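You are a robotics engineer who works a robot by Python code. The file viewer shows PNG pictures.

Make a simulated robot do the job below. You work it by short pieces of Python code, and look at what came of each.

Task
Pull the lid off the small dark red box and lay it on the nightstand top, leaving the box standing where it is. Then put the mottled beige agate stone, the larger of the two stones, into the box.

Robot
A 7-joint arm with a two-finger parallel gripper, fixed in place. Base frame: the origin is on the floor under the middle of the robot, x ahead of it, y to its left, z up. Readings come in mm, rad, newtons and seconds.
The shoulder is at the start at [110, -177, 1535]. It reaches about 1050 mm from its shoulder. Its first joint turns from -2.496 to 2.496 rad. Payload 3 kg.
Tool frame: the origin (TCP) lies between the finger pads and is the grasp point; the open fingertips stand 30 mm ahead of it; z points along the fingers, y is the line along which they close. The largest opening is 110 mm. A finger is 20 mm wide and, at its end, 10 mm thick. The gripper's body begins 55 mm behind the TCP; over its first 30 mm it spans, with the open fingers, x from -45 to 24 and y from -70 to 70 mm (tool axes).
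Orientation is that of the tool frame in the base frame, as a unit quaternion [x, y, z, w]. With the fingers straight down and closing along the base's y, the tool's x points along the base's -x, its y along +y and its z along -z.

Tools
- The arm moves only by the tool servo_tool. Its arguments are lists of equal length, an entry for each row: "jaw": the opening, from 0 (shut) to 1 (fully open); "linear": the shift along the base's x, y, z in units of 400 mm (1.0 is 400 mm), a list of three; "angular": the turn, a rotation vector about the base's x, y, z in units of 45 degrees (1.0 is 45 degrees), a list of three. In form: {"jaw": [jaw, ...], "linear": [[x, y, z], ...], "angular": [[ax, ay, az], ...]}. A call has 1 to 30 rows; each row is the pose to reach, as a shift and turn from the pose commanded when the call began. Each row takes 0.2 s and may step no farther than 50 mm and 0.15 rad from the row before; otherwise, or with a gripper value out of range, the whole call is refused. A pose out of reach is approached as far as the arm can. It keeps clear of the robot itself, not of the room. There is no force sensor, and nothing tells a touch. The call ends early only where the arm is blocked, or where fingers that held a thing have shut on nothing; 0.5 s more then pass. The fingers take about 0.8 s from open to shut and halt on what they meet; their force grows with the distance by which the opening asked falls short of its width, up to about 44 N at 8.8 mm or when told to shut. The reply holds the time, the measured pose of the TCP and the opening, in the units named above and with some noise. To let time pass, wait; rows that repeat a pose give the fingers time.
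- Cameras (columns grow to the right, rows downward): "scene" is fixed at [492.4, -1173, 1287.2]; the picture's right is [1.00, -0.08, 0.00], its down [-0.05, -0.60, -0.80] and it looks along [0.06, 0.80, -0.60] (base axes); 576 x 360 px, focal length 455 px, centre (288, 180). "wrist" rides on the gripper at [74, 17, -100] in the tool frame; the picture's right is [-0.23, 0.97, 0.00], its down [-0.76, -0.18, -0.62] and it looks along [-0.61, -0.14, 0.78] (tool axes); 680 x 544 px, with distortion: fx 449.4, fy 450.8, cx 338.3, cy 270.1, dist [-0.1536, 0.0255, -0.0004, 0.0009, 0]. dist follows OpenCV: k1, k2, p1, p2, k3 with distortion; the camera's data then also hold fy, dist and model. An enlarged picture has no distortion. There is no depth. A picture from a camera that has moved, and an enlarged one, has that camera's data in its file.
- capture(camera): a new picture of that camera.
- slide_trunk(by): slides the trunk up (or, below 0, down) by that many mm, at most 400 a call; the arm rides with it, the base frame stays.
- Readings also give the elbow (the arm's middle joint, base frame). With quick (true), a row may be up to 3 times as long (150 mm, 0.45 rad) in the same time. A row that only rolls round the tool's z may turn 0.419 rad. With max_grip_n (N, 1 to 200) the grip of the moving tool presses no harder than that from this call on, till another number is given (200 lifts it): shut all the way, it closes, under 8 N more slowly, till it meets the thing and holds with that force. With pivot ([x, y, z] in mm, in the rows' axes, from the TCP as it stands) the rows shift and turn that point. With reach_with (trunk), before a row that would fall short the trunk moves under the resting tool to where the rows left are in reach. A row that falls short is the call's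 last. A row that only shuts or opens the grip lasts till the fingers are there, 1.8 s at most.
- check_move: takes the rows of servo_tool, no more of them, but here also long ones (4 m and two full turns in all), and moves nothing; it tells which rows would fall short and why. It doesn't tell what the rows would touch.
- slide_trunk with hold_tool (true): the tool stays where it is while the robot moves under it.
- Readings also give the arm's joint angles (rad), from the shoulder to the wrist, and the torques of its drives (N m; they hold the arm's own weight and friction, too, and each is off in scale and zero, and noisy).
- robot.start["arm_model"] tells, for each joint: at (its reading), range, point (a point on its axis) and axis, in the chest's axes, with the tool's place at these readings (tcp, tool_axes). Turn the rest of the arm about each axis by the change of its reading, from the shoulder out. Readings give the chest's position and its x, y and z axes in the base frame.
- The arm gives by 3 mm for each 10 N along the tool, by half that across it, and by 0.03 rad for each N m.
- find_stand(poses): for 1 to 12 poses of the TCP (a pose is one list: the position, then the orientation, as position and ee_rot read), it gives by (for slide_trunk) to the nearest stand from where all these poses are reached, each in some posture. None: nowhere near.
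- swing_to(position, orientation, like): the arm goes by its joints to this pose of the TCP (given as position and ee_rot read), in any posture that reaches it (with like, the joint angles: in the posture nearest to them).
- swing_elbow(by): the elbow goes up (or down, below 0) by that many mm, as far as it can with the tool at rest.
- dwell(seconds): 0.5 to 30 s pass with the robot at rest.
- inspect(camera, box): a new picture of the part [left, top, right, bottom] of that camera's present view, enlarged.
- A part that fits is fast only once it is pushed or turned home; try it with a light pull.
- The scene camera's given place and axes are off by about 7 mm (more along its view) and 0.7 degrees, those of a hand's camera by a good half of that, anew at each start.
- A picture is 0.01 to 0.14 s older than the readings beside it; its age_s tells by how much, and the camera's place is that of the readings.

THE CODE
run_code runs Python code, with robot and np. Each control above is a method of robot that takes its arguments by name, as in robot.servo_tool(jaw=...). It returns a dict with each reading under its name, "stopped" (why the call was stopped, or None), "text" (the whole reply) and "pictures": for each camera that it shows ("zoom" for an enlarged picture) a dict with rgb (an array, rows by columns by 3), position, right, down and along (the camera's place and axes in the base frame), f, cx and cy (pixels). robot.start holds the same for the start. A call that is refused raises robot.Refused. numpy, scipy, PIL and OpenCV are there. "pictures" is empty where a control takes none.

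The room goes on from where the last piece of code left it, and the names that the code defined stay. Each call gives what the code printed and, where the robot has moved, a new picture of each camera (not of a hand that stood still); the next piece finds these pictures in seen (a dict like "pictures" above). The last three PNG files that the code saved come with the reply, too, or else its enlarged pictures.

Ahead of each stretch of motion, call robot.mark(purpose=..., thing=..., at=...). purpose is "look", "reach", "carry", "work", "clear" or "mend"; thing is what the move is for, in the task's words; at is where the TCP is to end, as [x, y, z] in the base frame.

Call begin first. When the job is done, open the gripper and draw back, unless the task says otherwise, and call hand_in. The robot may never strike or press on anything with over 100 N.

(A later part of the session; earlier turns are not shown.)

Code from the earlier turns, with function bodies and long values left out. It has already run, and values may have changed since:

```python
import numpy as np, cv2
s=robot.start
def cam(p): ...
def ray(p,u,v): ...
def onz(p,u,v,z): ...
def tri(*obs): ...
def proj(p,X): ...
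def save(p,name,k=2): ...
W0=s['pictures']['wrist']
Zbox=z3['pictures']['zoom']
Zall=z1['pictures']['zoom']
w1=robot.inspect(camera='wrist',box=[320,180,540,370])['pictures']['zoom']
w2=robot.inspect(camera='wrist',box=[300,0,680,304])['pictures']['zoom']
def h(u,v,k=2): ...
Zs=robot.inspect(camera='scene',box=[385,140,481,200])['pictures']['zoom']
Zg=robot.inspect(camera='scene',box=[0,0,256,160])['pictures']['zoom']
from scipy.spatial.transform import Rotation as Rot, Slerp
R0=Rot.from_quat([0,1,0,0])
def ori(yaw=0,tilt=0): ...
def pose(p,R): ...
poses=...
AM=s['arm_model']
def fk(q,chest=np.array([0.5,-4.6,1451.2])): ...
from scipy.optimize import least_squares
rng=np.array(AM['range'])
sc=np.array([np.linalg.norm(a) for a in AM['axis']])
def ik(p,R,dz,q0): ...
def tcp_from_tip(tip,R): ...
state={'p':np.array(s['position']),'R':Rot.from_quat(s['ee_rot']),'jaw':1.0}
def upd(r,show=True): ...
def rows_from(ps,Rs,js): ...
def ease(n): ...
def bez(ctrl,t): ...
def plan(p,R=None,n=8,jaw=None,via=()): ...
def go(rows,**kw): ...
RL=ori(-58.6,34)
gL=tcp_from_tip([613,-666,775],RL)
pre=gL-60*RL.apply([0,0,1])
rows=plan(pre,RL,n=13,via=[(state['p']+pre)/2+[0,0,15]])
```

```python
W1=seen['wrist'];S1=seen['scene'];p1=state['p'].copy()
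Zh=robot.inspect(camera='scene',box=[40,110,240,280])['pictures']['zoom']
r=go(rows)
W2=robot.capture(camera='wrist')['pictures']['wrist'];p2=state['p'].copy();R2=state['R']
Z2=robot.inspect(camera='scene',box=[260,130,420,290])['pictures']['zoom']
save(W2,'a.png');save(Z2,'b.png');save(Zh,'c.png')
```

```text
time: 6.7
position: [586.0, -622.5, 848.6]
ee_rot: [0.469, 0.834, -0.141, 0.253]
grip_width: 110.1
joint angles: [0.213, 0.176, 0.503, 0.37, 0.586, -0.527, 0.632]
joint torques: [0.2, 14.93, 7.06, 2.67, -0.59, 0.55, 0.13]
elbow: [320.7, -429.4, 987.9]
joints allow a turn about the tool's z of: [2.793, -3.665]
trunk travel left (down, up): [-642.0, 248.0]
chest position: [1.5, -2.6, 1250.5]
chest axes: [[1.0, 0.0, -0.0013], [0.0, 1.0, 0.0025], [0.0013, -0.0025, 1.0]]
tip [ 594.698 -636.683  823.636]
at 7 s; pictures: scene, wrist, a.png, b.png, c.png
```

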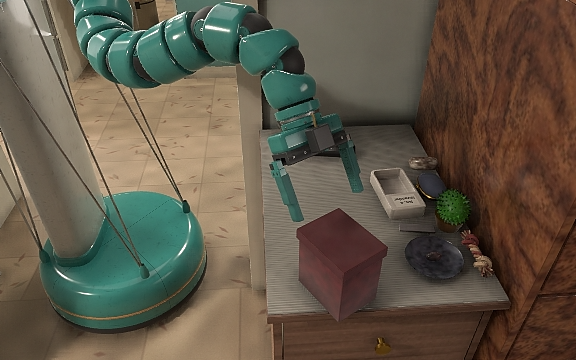

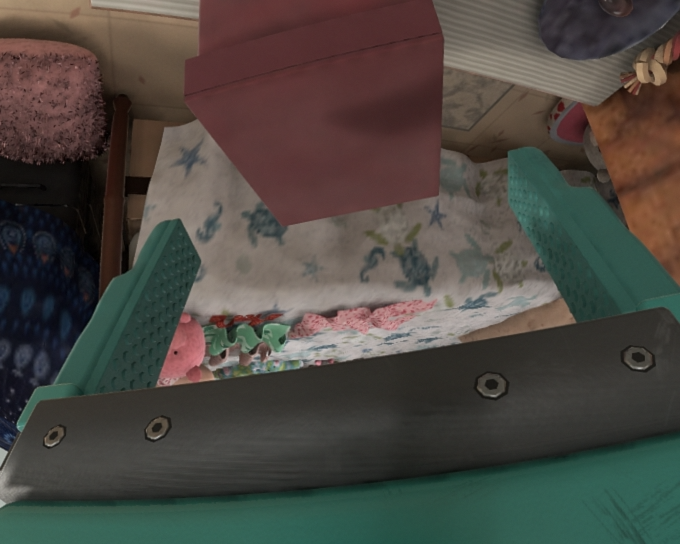

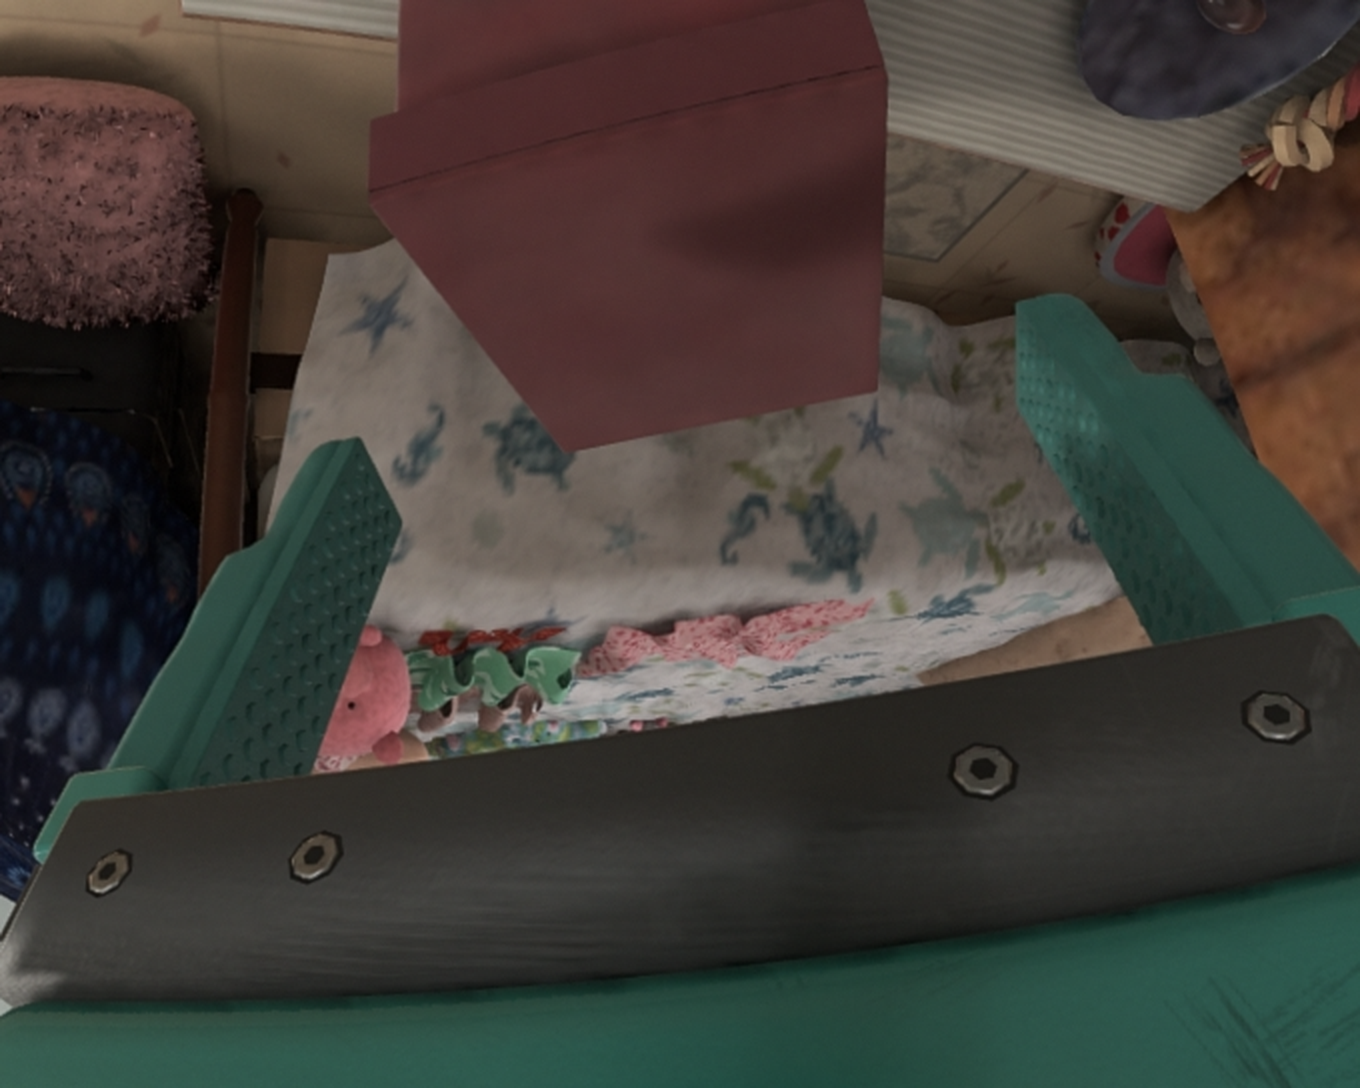

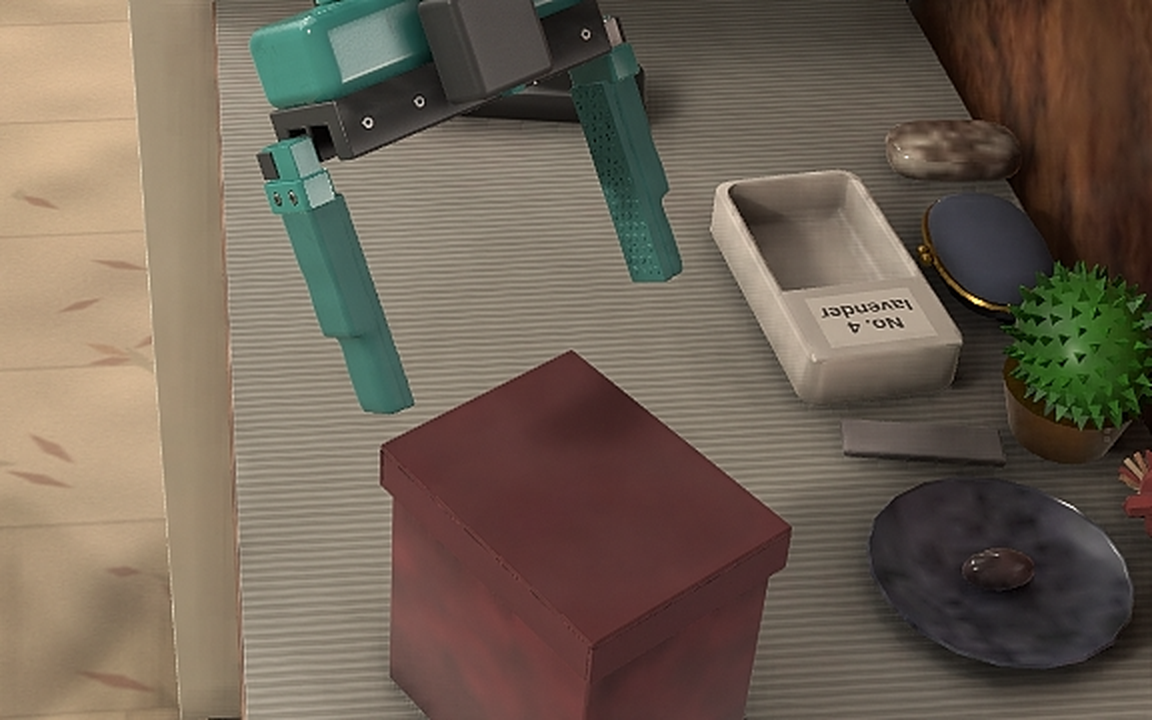

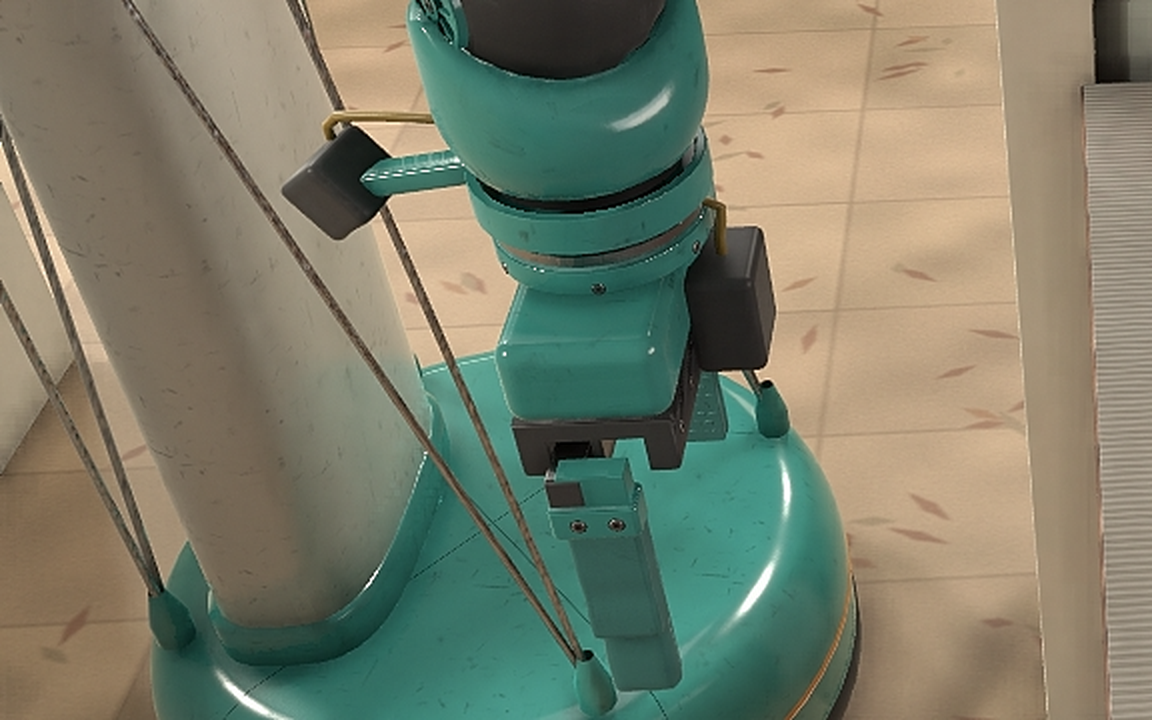

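```python
p0=np.array(s['position']);Rs0=Rot.from_quat(s['ee_rot'])
def toolR(W):
    M0=np.stack([W0['right'],W0['down'],W0['along']],1);M=np.stack([W['right'],W['down'],W['along']],1)
    return Rot.from_matrix(M@M0.T)*Rs0
def adj(p,e):
    q=dict(p);M=np.stack([p['right'],p['down'],p['along']],1)
    q['position']=p['position']+M@e[:3];M2=M@Rot.from_rotvec(e[3:6]).as_matrix()
    q['right'],q['down'],q['along']=M2.T;return q
def lidpts(x):
    cx,cy,cz,a,w,l,sk,ov,tz=x;u=np.array([np.cos(a),np.sin(a),0]);v=np.array([np.sin(a),-np.cos(a),0]);c=np.array([cx,cy,cz]);D={}
    for k,(i,j) in dict(L=(-1,-1),B=(1,-1),R=(1,1),F=(-1,1)).items():
        D[k]=c+i*u*w/2+j*v*l/2;D['l'+k]=D[k]-[0,0,sk]
        D['b'+k]=np.array([cx,cy,tz])+i*u*(w/2-ov)+j*v*(l/2-ov)
    return D
obs=[]
for n,a,b in [('L',(309,161),(611,425)),('B',(543,43),(896,690)),('R',(814,262),(450,968)),('F',(567,406),(159,750)),('bL',(318,443),(529,117)),('bF',(541,677),(175,400)),('lL',(308,207),(598,370)),('lF',(565,453),(157,690)),('small',(1069,312),(756,897))]:
    obs+=[('s',Zbox,n,h(*a),.7),('w',w1,n,h(*b),1.5)]
obs+=[('s',Zbox,'bR',h(745,545),1),('w',w1,'bB',h(753,337),1.5),('s',Zbox,'tc',h(148,638),1),('w',w2,'tc',h(135,658),1),('w',W1,'tc',(343,274),1),('w',W1,'bL',(434,312),1),('w',W2,'tc',h(182,14),1.5),('w',W2,'small',h(1232,8),2)]
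for n,b in [('L',(371,201)),('B',(888,75)),('R',(878,391)),('F',(571,452)),('lL',(371,121))]: obs.append(('w',W2,n,h(*b),.7))
fo=[('w',W2,p2,R2,(10,-55,30),h(358,437),1.5),('w',W2,p2,R2,(-10,-55,30),h(402,522),1.5),('w',W2,p2,R2,(10,55,30),h(1016,303),1.5),('w',W2,p2,R2,(-10,55,30),h(1017,400),1.5),
('s',Z2,p2,R2,(-10,-55,30),h(413,405),1),('s',Z2,p2,R2,(10,55,30),h(633,281),1),('s',Z2,p2,R2,(-10,55,30),h(668,281),1),('s',Zh,p1,Rs0,(-10,55,30),h(724,440),1),('s',Zg,p0,Rs0,(10,55,30),h(617,448),1),('s',Zg,p0,Rs0,(-10,55,30),h(687,447),1)]
def res(x,show=False):
    E={'s':x[:6],'w':x[6:12]};D=lidpts(x[12:21]);D['small']=x[21:24];D['tc']=x[24:27];r=[]
    for c,p,n,uv,sg in obs:
        d=proj(adj(p,E[c]),D[n])[0]-uv;r+=list(d/sg)
        if show: print(c,n,d)
    for c,p,pp,R,t,uv,sg in fo:
        t=np.array(t,float);t[0]*=x[27];t[2]+=x[28]
        d=proj(adj(p,E[c]),pp+R.apply(t))[0]-uv;r+=list(d/sg)
        if show: print(c,t,d)
    return np.r_[r,x[:3]/6,x[3:6]/.01,x[6:9]/3,x[9:12]/.006,(x[27]-1)/.1,x[28]/1]
x0=np.r_[np.zeros(12),613,-666,787,np.radians(31.3),89.5,113,17.5,3,668,800,-614,676,493,-709,668,1,0]
f=least_squares(res,x0,x_scale='jac',loss='soft_l1');X=f.x;res(X,True);print(X,np.degrees(X[15]))
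```

```text
s L [-0.06  -0.389]
w L [1.754 1.309]
s B [0.006 0.413]
w B [ 0.613 -0.11 ]
s R [-0.16   0.133]
w R [-0.656 -0.358]
s F [ 1.557 -0.159]
w F [-0.297  1.763]
s bL [ 0.387 -0.045]
w bL [-0.273 -1.332]
s bF [-0.371  0.1  ]
w bF [-0.151 -1.625]
s lL [ 0.077 -0.001]
w lL [ 0.674 -1.183]
s lF [-0.051  0.265]
w lF [ 0.431 -0.012]
s small [-0.214  0.269]
w small [0.398 2.385]
s bR [ 0.467 -0.785]
w bB [-0.06   0.096]
s tc [ 0.083 -0.364]
w tc [-0.321 -0.841]
w tc [-1.02   2.333]
w bL [-1.153  1.731]
w tc [ 0.147 -2.611]
w small [ 0.091 -0.691]
w L [-0.412  0.329]
w B [-0.046 -0.441]
w R [-0.047 -0.574]
w F [-2.324  0.107]
w lL [0.742 0.339]
w [  9.303 -55.     28.817] [ 3.254 -0.21 ]
w [ -9.303 -55.     28.817] [ 2.261 -0.795]
w [ 9.303 55.    28.817] [-0.479 -0.175]
w [-9.303 55.    28.817] [-0.414  1.667]
s [ -9.303 -55.     28.817] [ 1.452 -1.031]
s [ 9.303 55.    28.817] [-0.529  0.779]
s [-9.303 55.    28.817] [-2.16   0.502]
s [-9.303 55.    28.817] [ 0.557 -0.563]
s [ 9.303 55.    28.817] [-0.204  0.337]
s [-9.303 55.    28.817] [-2.493 -0.239]
[  -0.833    3.854    3.379   -0.005   -0.005   -0.004   -1.226   -0.591
   -1.213    0.004    0.004    0.001  610.766 -666.15   782.78     0.551
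   88.789  113.906   18.659    3.234  661.372  797.64  -613.889  672.596
  491.003 -709.726  658.778    0.93    -1.183] 31.54377096532314
at 7 s; pictures: none, as the robot has not moved
```

```python
RL=ori(-58.5,34)
gL=tcp_from_tip([610.8,-666.1,770.5],RL)
r=go(plan(gL,RL,n=6))
W3=robot.capture(camera='wrist')['pictures']['wrist'];p3=state['p'].copy();R3=state['R']
Z3=robot.inspect(camera='scene',box=[280,190,410,290])['pictures']['zoom']
save(W3,'a.png');save(Z3,'b.png')
D=lidpts(X[12:21])
for k in ['L','B','R','F','lL','lB']: print(k,2*proj(adj(W3,X[6:12]),D[k]))
```

```text
time: 8.4
position: [602.0, -650.6, 796.1]
ee_rot: [0.469, 0.833, -0.144, 0.256]
grip_width: 110.1
joint angles: [0.117, 0.199, 0.471, 0.274, 0.483, -0.442, 0.51]
joint torques: [-0.51, 13.58, 7.87, 4.77, -0.47, -0.01, 0.04]
elbow: [346.4, -419.4, 967.8]
joints allow a turn about the tool's z of: [2.618, -3.491]
trunk travel left (down, up): [-642.0, 248.0]
chest position: [1.6, -2.6, 1250.6]
chest axes: [[1.0, 0.0, -0.0014], [0.0, 1.0, 0.0025], [0.0014, -0.0025, 1.0]]
tip [ 610.742 -664.999  771.276]
L [[235.767 393.948]]
B [[1018.26   213.894]]
R [[934.116 536.657]]
F [[547.747 606.94 ]]
lL [[244.621 262.234]]
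lB [[969.944  79.813]]
at 8 s; pictures: scene, wrist, a.png, b.png
```

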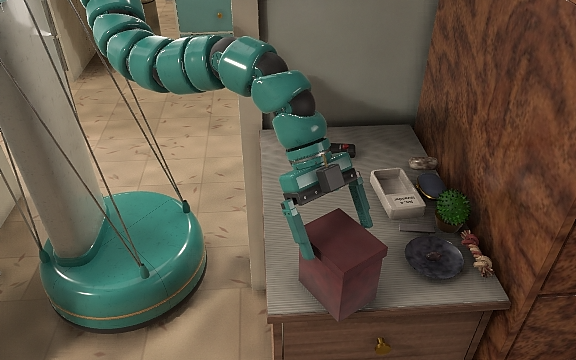

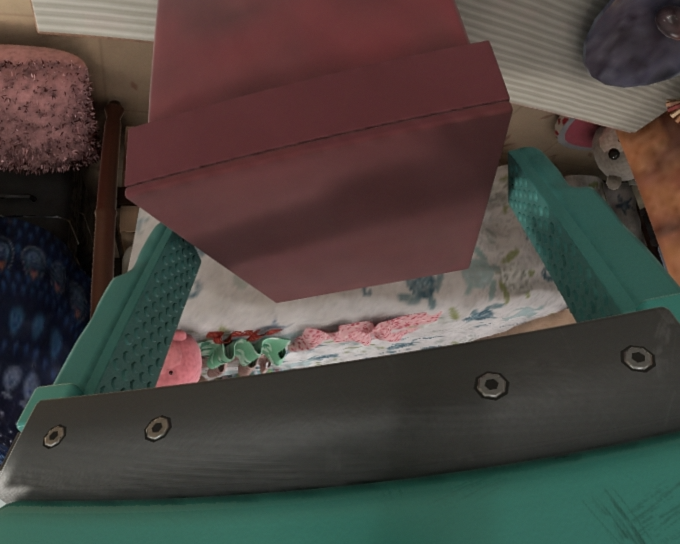

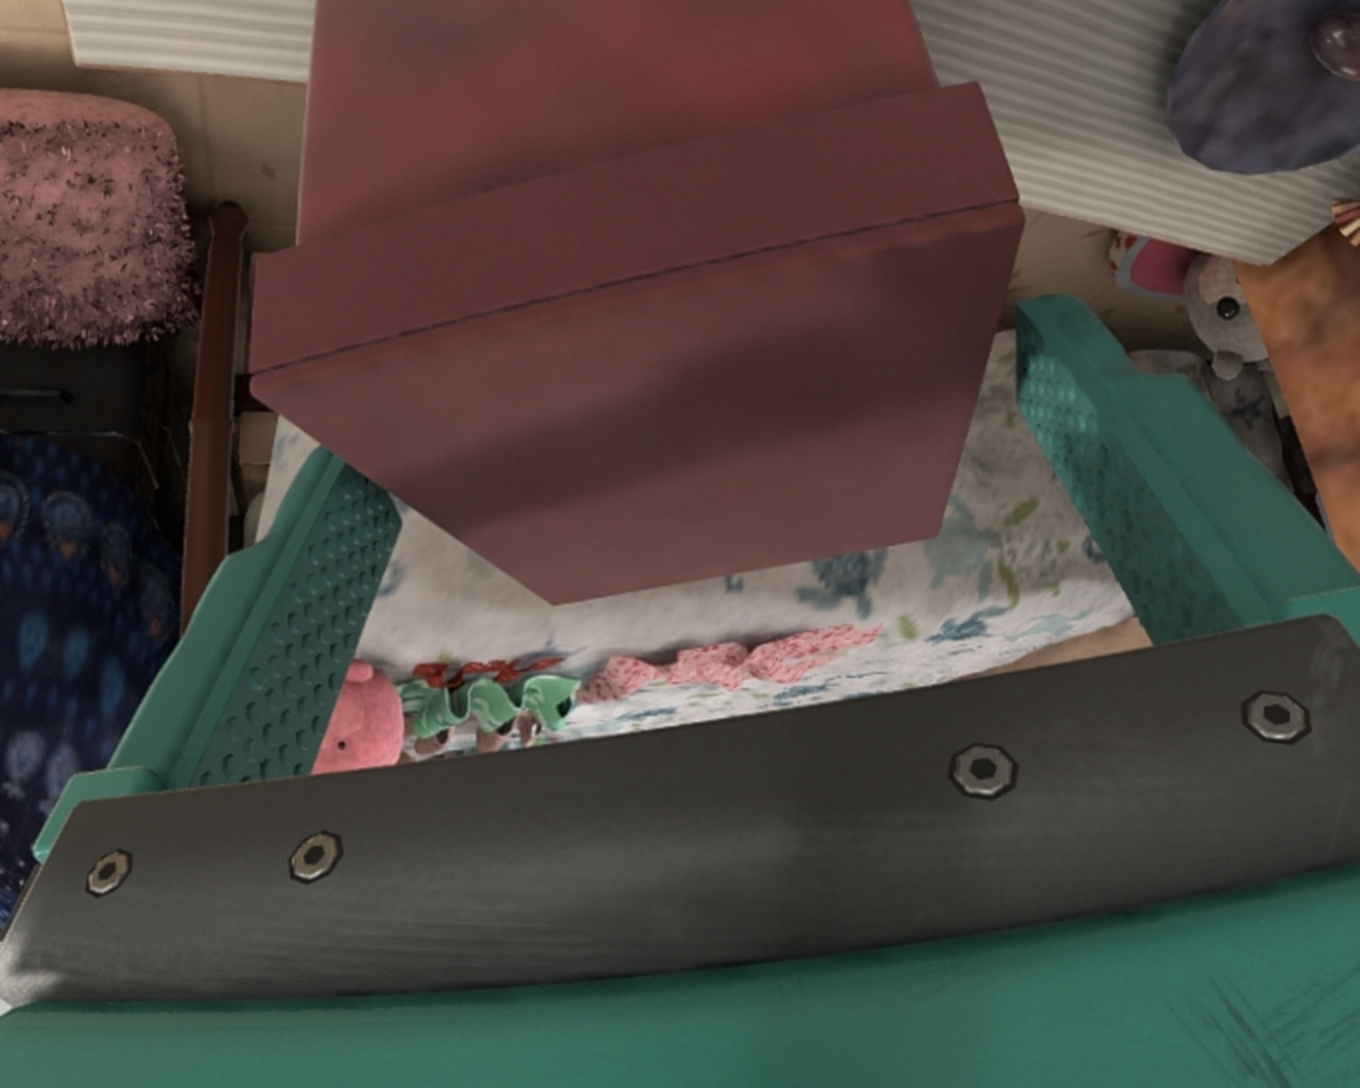

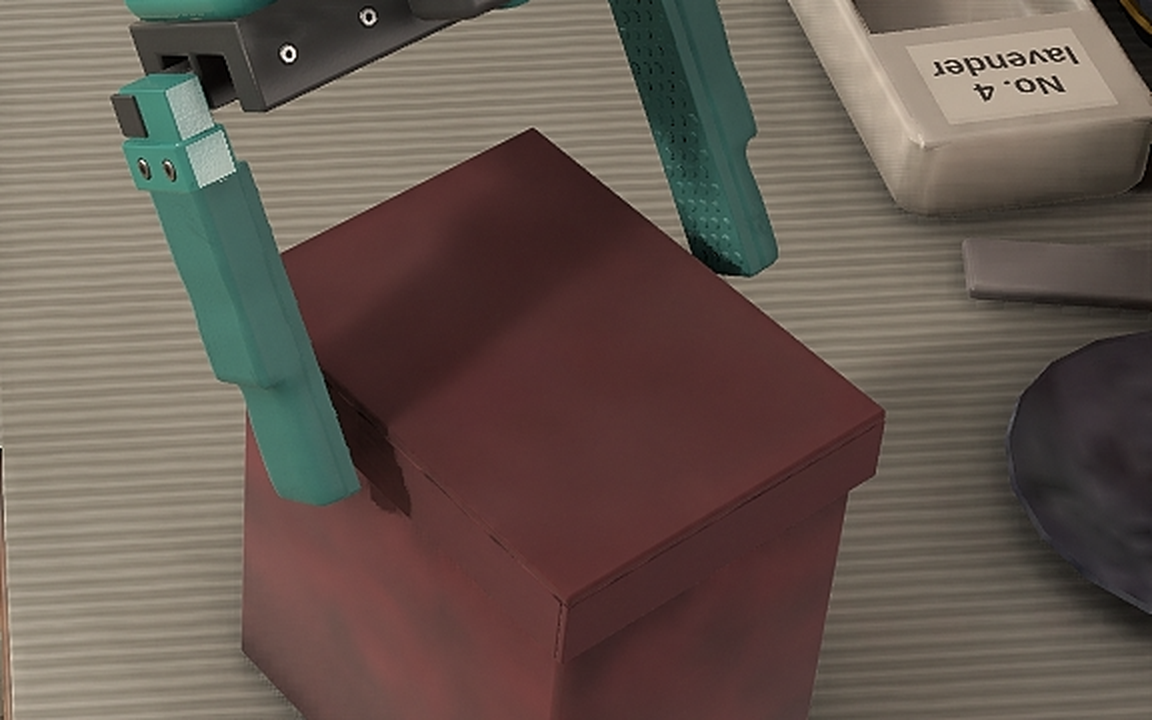

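```python
for n,b in [('L',(251,389)),('B',(1023,215)),('R',(938,538)),('F',(554,605)),('lL',(255,254)),('lB',(977,84)),('tc',(75,65))]: obs.append(('w',W3,n,h(*b),1.2))
fo+=[('s',Z3,p3,R3,(-10,-55,30),h(360,489),1),('s',Z3,p3,R3,(-10,55,30),h(750,277),1)]
f=least_squares(res,X,x_scale='jac',loss='soft_l1');X=f.x;print(X,np.degrees(X[15]))
D=lidpts(X[12:21])
# lid from this view alone
def r3(y):
    D=lidpts(np.r_[y,X[16:21]]);return np.concatenate([proj(adj(W3,X[6:12]),D[n])[0]-uv for c,p,n,uv,sg in obs if p is W3 and n!='tc'])
g=least_squares(r3,X[12:16],x_scale='jac');print(g.x,np.degrees(g.x[3]),g.fun)
print('lid centre in tool',R3.inv().apply(g.x[:3]-p3),R3.inv().apply(X[12:15]-p3))
```

```text
[   0.274    2.565    2.722   -0.004   -0.007   -0.005   -1.695    0.77
   -3.089    0.005    0.006    0.001  610.955 -665.307  784.069    0.551
   88.725  114.116   18.646    3.229  662.664  797.969 -612.461  673.647
  491.257 -709.571  660.72     0.92    -2.825] 31.596816346275798
[ 611.378 -665.569  783.735    0.548] 31.37087104335567 [-0.639  0.162  0.965 -0.572 -1.381 -1.436 -1.209 -0.144  1.333  2.499
 -0.09  -1.008]
lid centre in tool [-7.673  0.251 20.149] [-7.493  0.025 19.624]
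at 8 s; pictures: none, as the robot has not moved
```

```python
robot.mark(purpose='work',thing='lid of the small dark red box',at=(gL+[0,0,45]).tolist())
r=go(dict(jaw=[0.0],linear=[[0,0,0]],angular=[[0,0,0]]),max_grip_n=16)
pg=state['p'].copy();Rg=state['R']
W4=robot.capture(camera='wrist')['pictures']['wrist']
if 84<r['grip_width']<93:
    r=go(plan(state['p']+[0,0,9],n=4))
Z4=robot.inspect(camera='scene',box=[280,200,410,330])['pictures']['zoom']
save(Z4,'b.png')
```

```text
time: 10.8
position: [600.7, -650.2, 796.0]
ee_rot: [0.467, 0.834, -0.145, 0.256]
grip_width: 89.6
joint angles: [0.113, 0.199, 0.471, 0.274, 0.476, -0.442, 0.51]
joint torques: [0.03, 11.88, 7.87, 2.28, -0.59, 0.11, 0.07]
elbow: [347.2, -418.3, 970.3]
joints allow a turn about the tool's z of: [2.618, -3.491]
trunk travel left (down, up): [-642.0, 248.0]
chest position: [1.5, -2.5, 1250.6]
chest axes: [[1.0, 0.0, -0.0014], [0.0, 1.0, 0.0024], [0.0014, -0.0024, 1.0]]
tip [ 609.446 -664.626  771.193]
time: 11.8
position: [600.6, -651.5, 804.0]
ee_rot: [0.468, 0.834, -0.145, 0.255]
grip_width: 89.5
joint angles: [0.12, 0.199, 0.475, 0.281, 0.487, -0.45, 0.511]
joint torques: [0.04, 14.04, 8.69, 2.97, -0.6, 0.47, 0.1]
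elbow: [347.6, -420.4, 972.2]
joints allow a turn about the tool's z of: [2.443, -3.491]
trunk travel left (down, up): [-642.0, 248.0]
chest position: [1.7, -2.7, 1250.5]
chest axes: [[1.0, 0.0, -0.0015], [0.0, 1.0, 0.0026], [0.0015, -0.0026, 1.0]]
tip [ 609.283 -665.907  779.16 ]
at 12 s; pictures: scene, wrist, b.png
```

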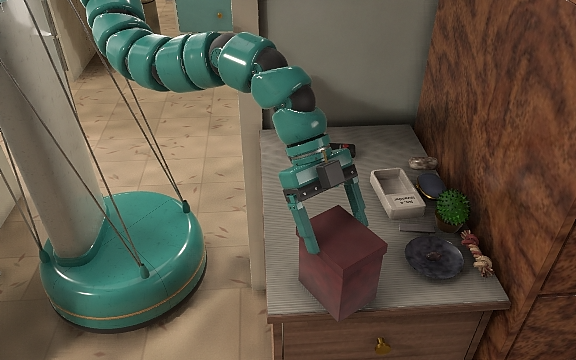

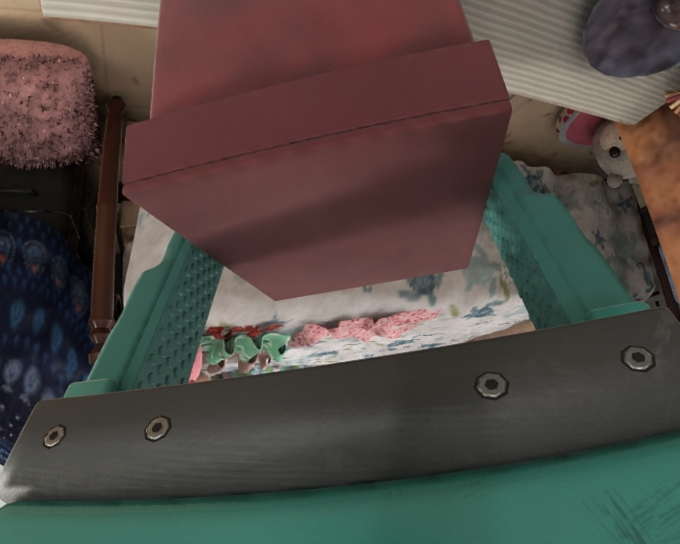

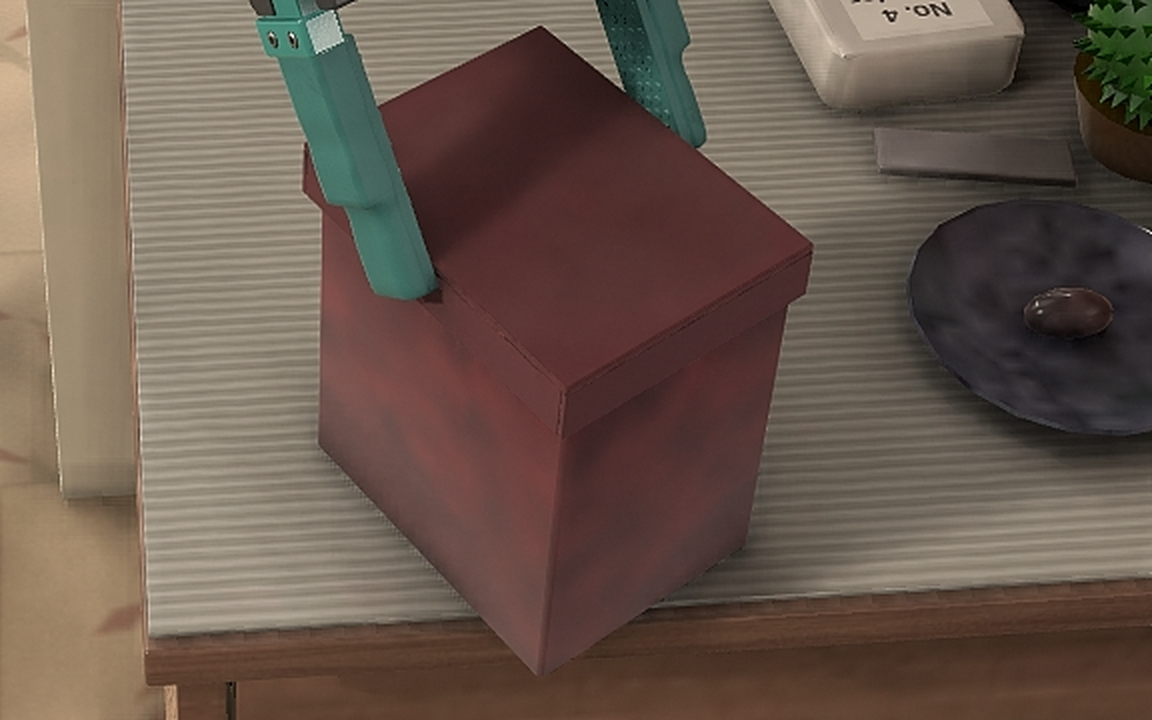

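```python
from scipy.interpolate import PchipInterpolator
def tipnow(): return state['p']+30*state['R'].apply([0,0,1])
def path(keys):
    # keys: (row, tip, R, jaw)
    ks=[(0,tipnow(),state['R'],state['jaw'])]+keys
    t=[k[0] for k in ks];N=t[-1]
    Y=np.array([np.r_[k[1],(k[2]*state['R'].inv()).as_rotvec(),k[3]] for k in ks])
    f=PchipInterpolator([-1]+t+[N+1],np.vstack([Y[0],Y,Y[-1]]))
    V=f(np.arange(1,N+1));Rs=[Rot.from_rotvec(v[3:6])*state['R'] for v in V]
    ps=[tcp_from_tip(v[:3],R) for v,R in zip(V,Rs)]
    print('max step',np.linalg.norm(np.diff([state['p']]+ps,axis=0),axis=1).max())
    return rows_from(ps,Rs,np.clip(V[:,6],0,1)),V
RP=ori(-5,34)
t0=tipnow()
rows,V=path([(5,t0+[0,0,30],state['R'],0),(11,[606,-545,818],ori(-38,34),0),(15,[605,-430,765],ori(-12,34),0),(20,[605,-412,684],RP,0)])
print(V[:,:3]);print(robot.check_move(**rows)['text'])
q=np.array(r['joint angles'])
print(ik(tcp_from_tip([605,-412,667],RP),RP,-200,q)[:2])
```

```text
max step 36.60815477276216
[[ 609.283 -665.907  781.894]
 [ 609.283 -665.907  788.563]
 [ 609.283 -665.907  796.865]
 [ 609.283 -665.907  804.497]
 [ 609.283 -665.907  809.16 ]
 [ 609.086 -660.281  811.488]
 [ 608.581 -645.217  813.594]
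 [ 607.893 -623.435  815.387]
 [ 607.149 -597.658  816.779]
 [ 606.476 -570.606  817.68 ]
 [ 606.    -545.     818.   ]
 [ 605.655 -514.78   812.442]
 [ 605.333 -478.806  798.762]
 [ 605.093 -447.179  781.451]
 [ 605.    -430.     765.   ]
 [ 605.    -423.911  747.281]
 [ 605.    -418.92   726.031]
 [ 605.    -415.174  705.541]
 [ 605.    -412.818  690.1  ]
 [ 605.    -412.     684.   ]]
every row is in reach
(array([ 0.102,  0.05 ,  0.481,  0.461,  0.89 , -0.431,  0.22 ]), np.float64(0.005482473108018207))
at 12 s; pictures: scene, wrist
```

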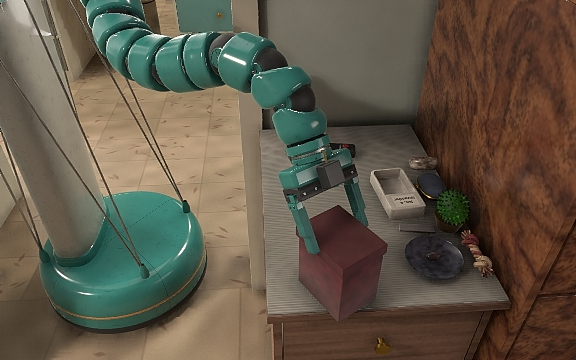

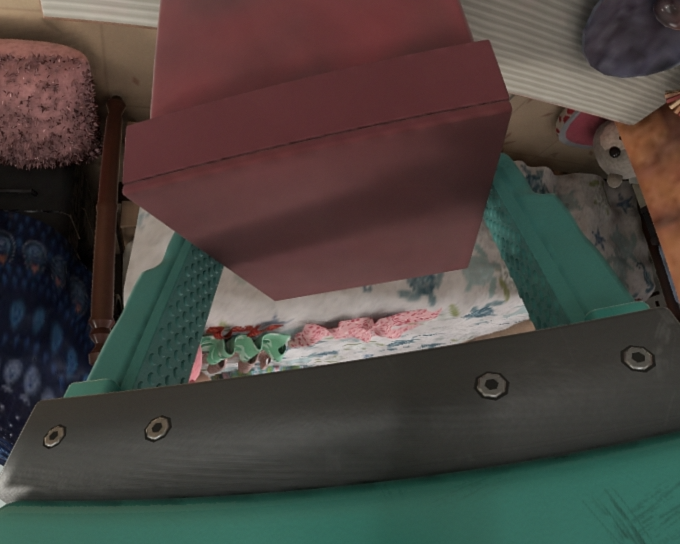

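```python
r=go(plan(state['p']+[1,0.5,31],n=5))
Z5=robot.inspect(camera='scene',box=[280,200,410,330])['pictures']['zoom']
save(Z5,'b.png')
```

```text
time: 13.1
position: [602.6, -649.8, 835.9]
ee_rot: [0.468, 0.833, -0.146, 0.255]
grip_width: 89.5
joint angles: [0.14, 0.208, 0.489, 0.302, 0.506, -0.482, 0.517]
joint torques: [-0.31, 14.22, 7.38, 3.87, -0.61, 0.6, 0.05]
elbow: [346.4, -428.2, 990.4]
joints allow a turn about the tool's z of: [2.443, -3.491]
trunk travel left (down, up): [-642.0, 248.0]
chest position: [1.6, -2.7, 1250.6]
chest axes: [[1.0, 0.0, -0.0015], [0.0, 1.0, 0.0026], [0.0015, -0.0026, 1.0]]
tip [ 611.252 -664.268  811.084]
at 13 s; pictures: scene, wrist, b.png
```

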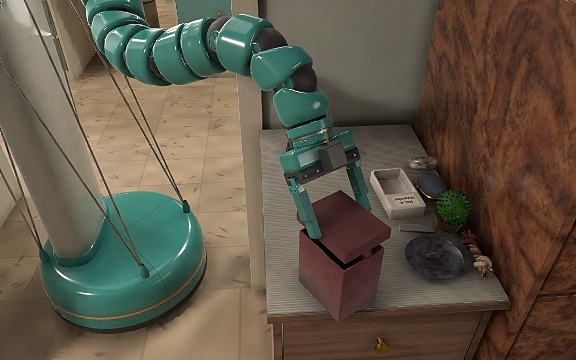

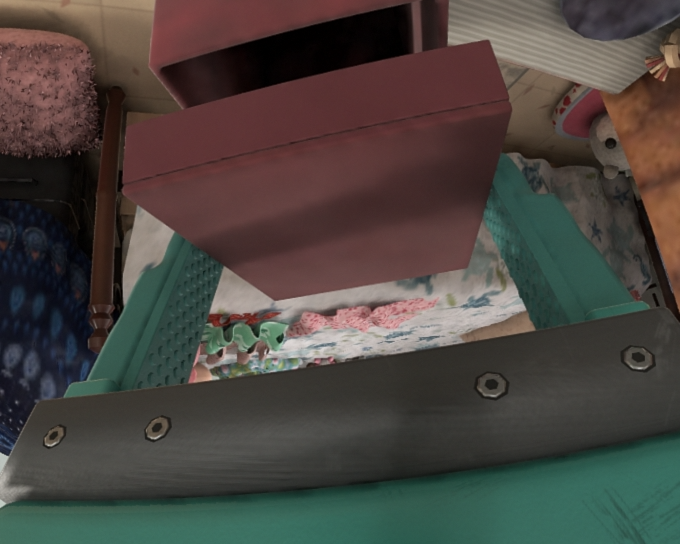

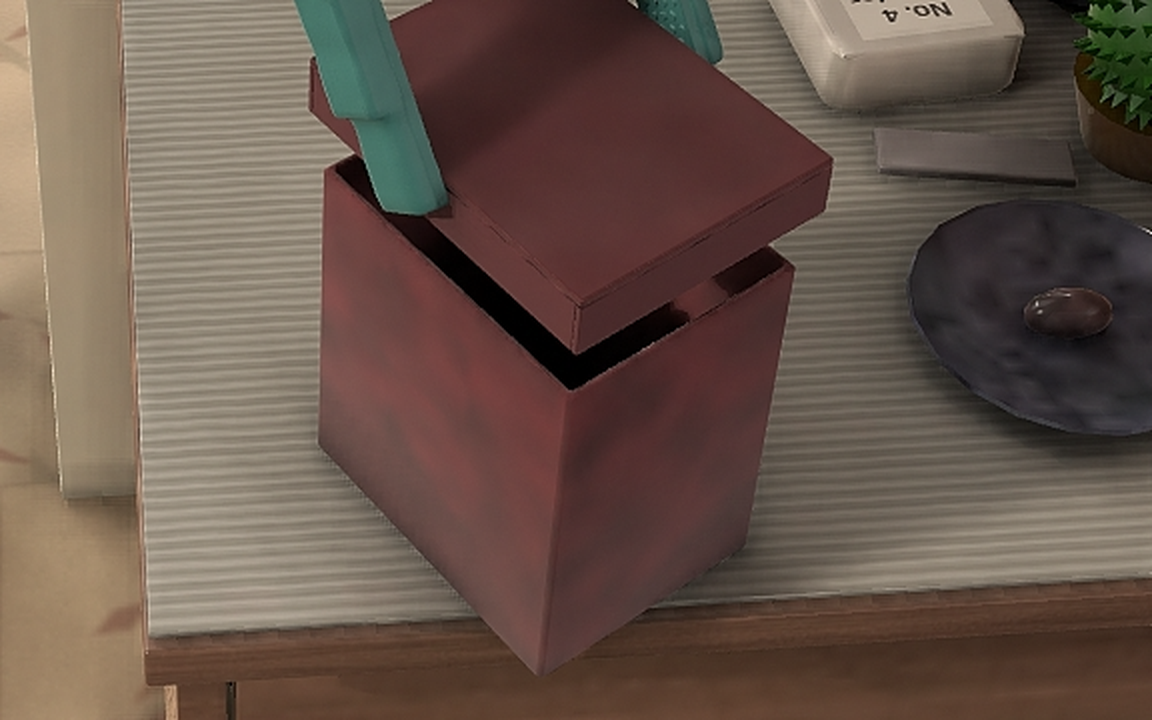

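```python
robot.mark(purpose='carry',thing='lid of the small dark red box',at=tcp_from_tip([605,-412,668],RP).tolist())
rows,V=path([(6,[607,-545,818],ori(-38,34),0),(10,[605,-430,765],ori(-12,34),0),(15,[605,-412,682],RP,0)])
r=go(rows)
W6=robot.capture(camera='wrist')['pictures']['wrist'];p6=state['p'].copy();R6=state['R']
Z6=robot.inspect(camera='scene',box=[260,130,400,230])['pictures']['zoom']
Z6b=robot.inspect(camera='scene',box=[280,200,410,330])['pictures']['zoom']
save(W6,'a.png');save(Z6,'b.png');save(Z6b,'c.png')
```

```text
max step 36.614979915898886
time: 16.5
position: [587.4, -411.3, 706.9]
ee_rot: [0.041, 0.955, -0.011, 0.292]
grip_width: 89.5
joint angles: [0.222, 0.035, 0.435, 0.435, 0.895, -0.396, -0.009]
joint torques: [-0.36, 12.36, 5.45, 3.51, 0.06, 0.81, 0.05]
elbow: [242.6, -377.8, 892.4]
joints allow a turn about the tool's z of: [4.189, -2.967]
trunk travel left (down, up): [-642.0, 248.0]
chest position: [1.1, -2.3, 1250.1]
chest axes: [[1.0, 0.0, -0.0011], [0.0, 1.0, 0.0022], [0.0011, -0.0022, 1.0]]
tip [ 604.12  -412.65   682.028]
at 17 s; pictures: scene, wrist, a.png, b.png, c.png
```

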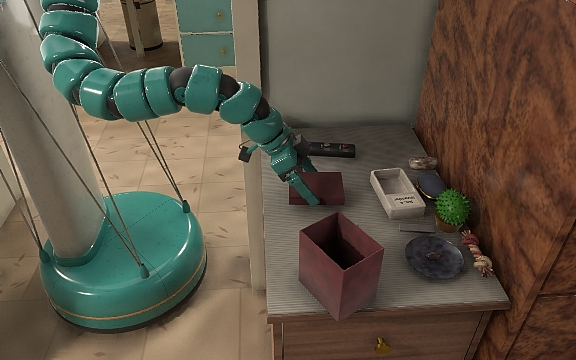

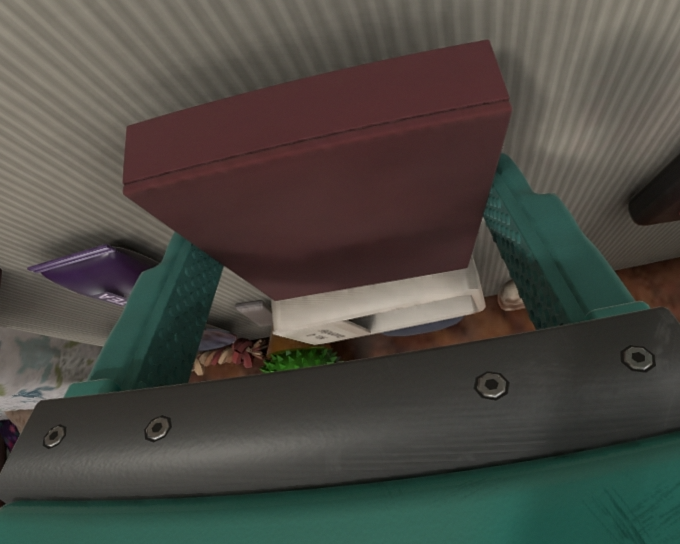

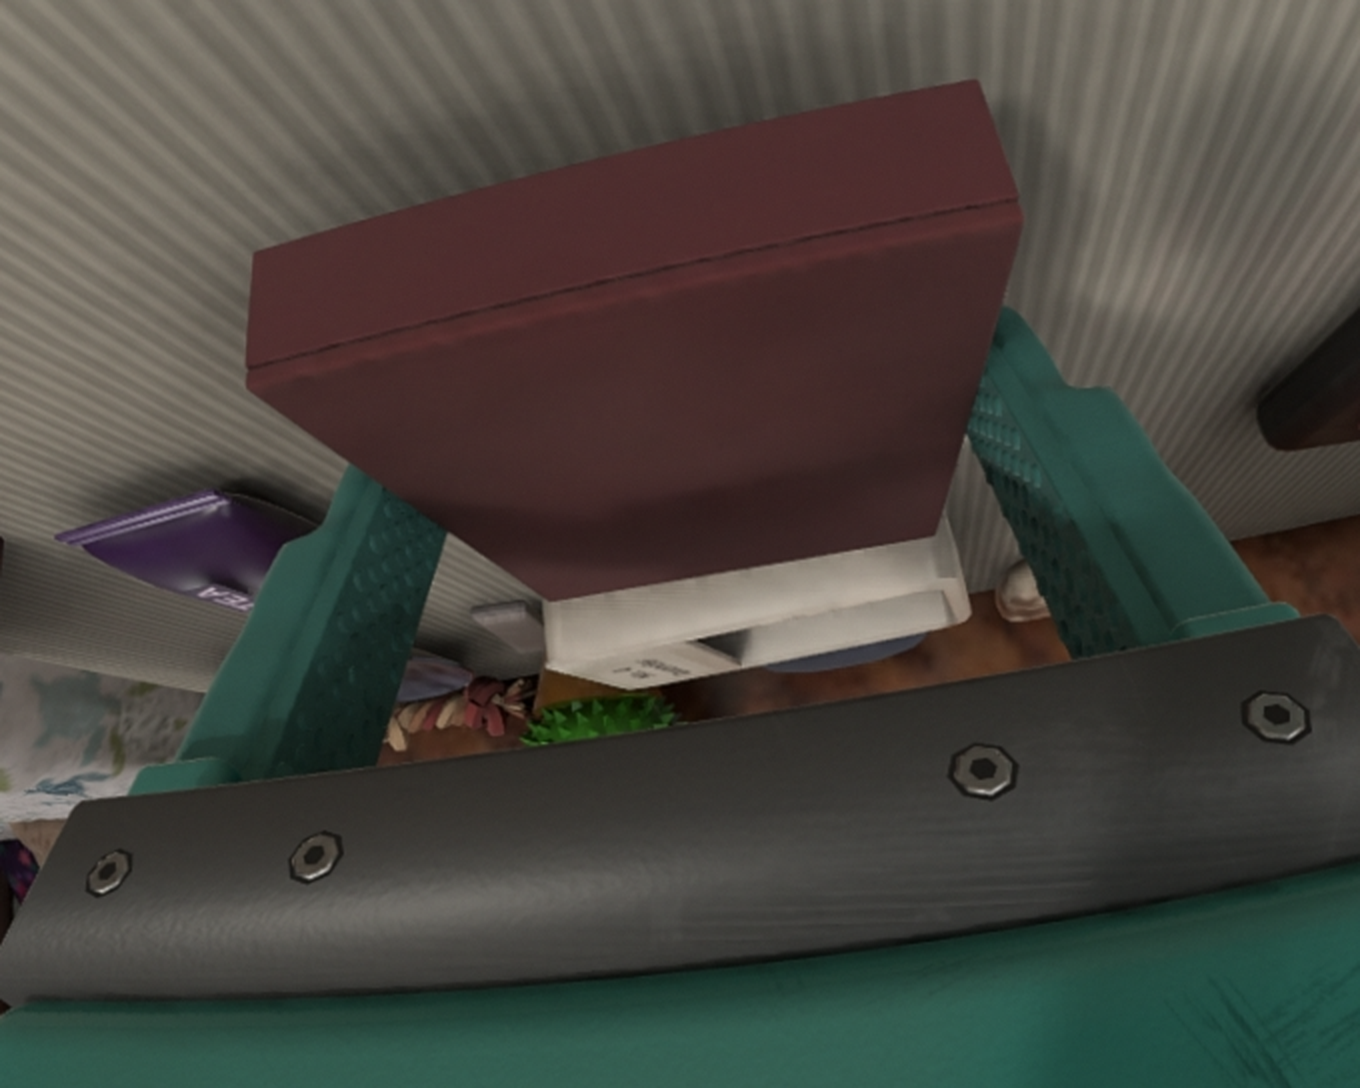

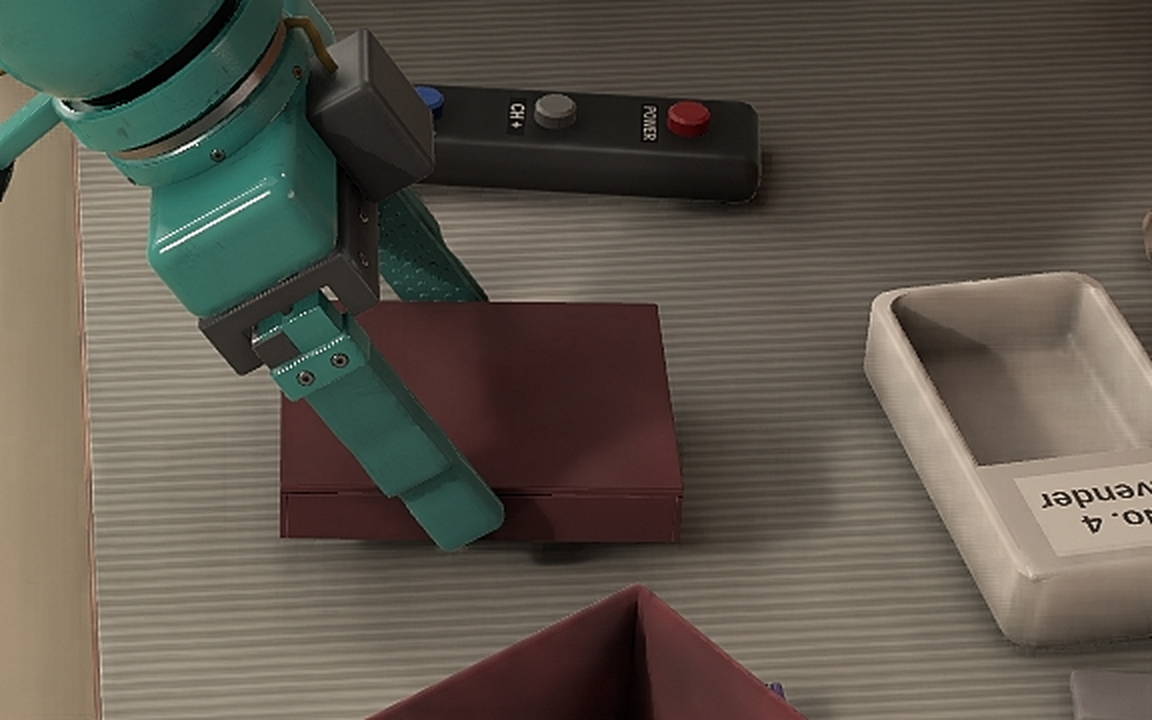

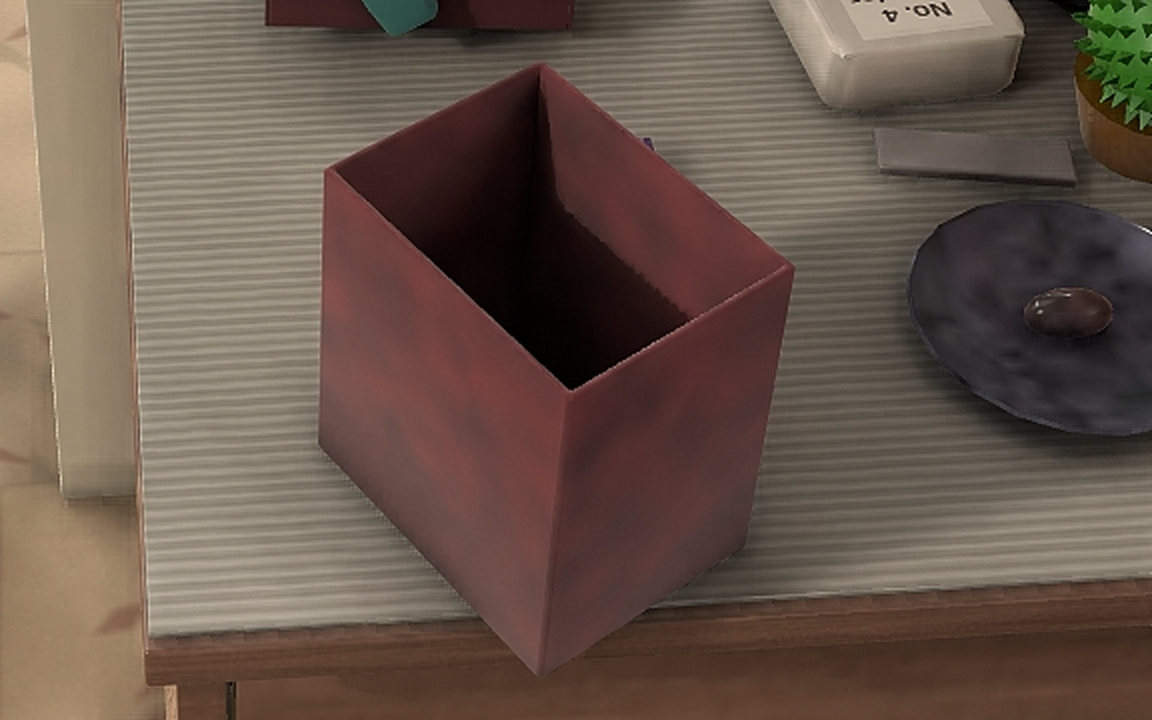

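```python
A=lambda p:adj(p,X[6:12]);B=lambda p:adj(p,X[:6])
print(tri((A(W6),*h(57,538)),(A(w1),*h(895,310))))
print(tri((A(W6),*h(215,491)),(A(w1),*h(1118,270))))
print('bar',tri((A(W6),*h(473,612)),(A(w1),*h(1045,729)),(B(Zbox),*h(877,168))))
print('bar',tri((A(W6),*h(526,607)),(A(w1),*h(1124,729)),(B(Zbox),*h(874,128))))
for uv in [(980,592),(1300,529)]:
    o,d=ray(A(W6),*h(*uv));print(o+d*(903-o[0])/d[0])
for z in (660,663,666):
    print(z,onz(B(Zall),476,298,z),onz(B(Zall),320,23,z),onz(A(W3),*h(1268,266),z),onz(A(W2),*h(1195,211),z))
```

```text
(array([ 611.108, -566.951,  670.391]), [0.7, 0.7])
(array([ 611.278, -517.8  ,  670.524]), [0.9, 0.9])
bar (array([ 757.549, -531.874,  664.5  ]), [1.3, 1.5, 1.1])
bar (array([ 761.362, -512.184,  665.546]), [1.4, 1.2, 1.0])
[ 903.    -342.733  660.364]
[ 903.    -189.594  662.158]
660 [ 900.361 -707.627  660.   ] [ 899.642 -117.04   660.   ] [ 903.506 -711.841  660.   ] [ 900.841 -710.098  660.   ]
663 [ 898.4   -709.863  663.   ] [ 897.684 -122.118  663.   ] [ 897.612 -708.952  663.   ] [ 896.139 -707.544  663.   ]
666 [ 896.439 -712.099  666.   ] [ 895.726 -127.195  666.   ] [ 891.718 -706.064  666.   ] [ 891.437 -704.99   666.   ]
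at 17 s; pictures: none, as the robot has not moved
```

```python
r=go(plan(state['p']+[0,0,-14.5],n=4))
robot.mark(purpose='clear',thing='lid of the small dark red box',at=(state['p']+[0,0,40]).tolist())
r=go(dict(jaw=[1.0],linear=[[0,0,0]],angular=[[0,0,0]]))
W7=robot.capture(camera='wrist')['pictures']['wrist']
w7=robot.inspect(camera='wrist',box=[450,250,570,346])['pictures']['zoom']
Z7=robot.inspect(camera='scene',box=[260,130,400,230])['pictures']['zoom']
save(w7,'a.png');save(Z7,'b.png')
for uv in [(285,265),(650,290),(468,199),(468,362),(468,280)]: print(onz(B(Zs),*h(*uv),674))
```

```text
time: 17.5
position: [587.8, -410.2, 693.4]
ee_rot: [0.04, 0.955, -0.011, 0.295]
grip_width: 89.6
joint angles: [0.201, 0.03, 0.428, 0.422, 0.883, -0.379, -0.028]
joint torques: [-0.15, 6.1, 4.5, -0.67, 0.1, -2.09, 0.19]
elbow: [238.7, -375.1, 885.5]
joints allow a turn about the tool's z of: [4.189, -2.967]
trunk travel left (down, up): [-642.0, 248.0]
chest position: [0.7, -2.3, 1250.3]
chest axes: [[1.0, 0.0, -0.0009], [0.0, 1.0, 0.0021], [0.0009, -0.0021, 1.0]]
tip [ 604.664 -411.537  668.625]
time: 18.3
position: [587.5, -411.3, 692.3]
ee_rot: [0.041, 0.955, -0.013, 0.294]
grip_width: 109.7
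joint angles: [0.195, 0.03, 0.426, 0.421, 0.88, -0.379, -0.03]
joint torques: [0.45, 11.04, 5.18, 2.86, 0.21, 0.47, 0.08]
elbow: [241.9, -373.2, 888.4]
joints allow a turn about the tool's z of: [4.189, -2.967]
trunk travel left (down, up): [-642.0, 248.0]
chest position: [0.9, -2.4, 1250.2]
chest axes: [[1.0, 0.0, -0.001], [0.0, 1.0, 0.0021], [0.001, -0.0021, 1.0]]
tip [ 604.309 -412.768  667.495]
[ 836.813 -312.444  674.   ]
[ 905.382 -325.792  674.   ]
[ 879.738 -292.222  674.   ]
[ 862.6   -346.942  674.   ]
[ 871.043 -319.986  674.   ]
at 18 s; pictures: scene, wrist, a.png, b.png
```

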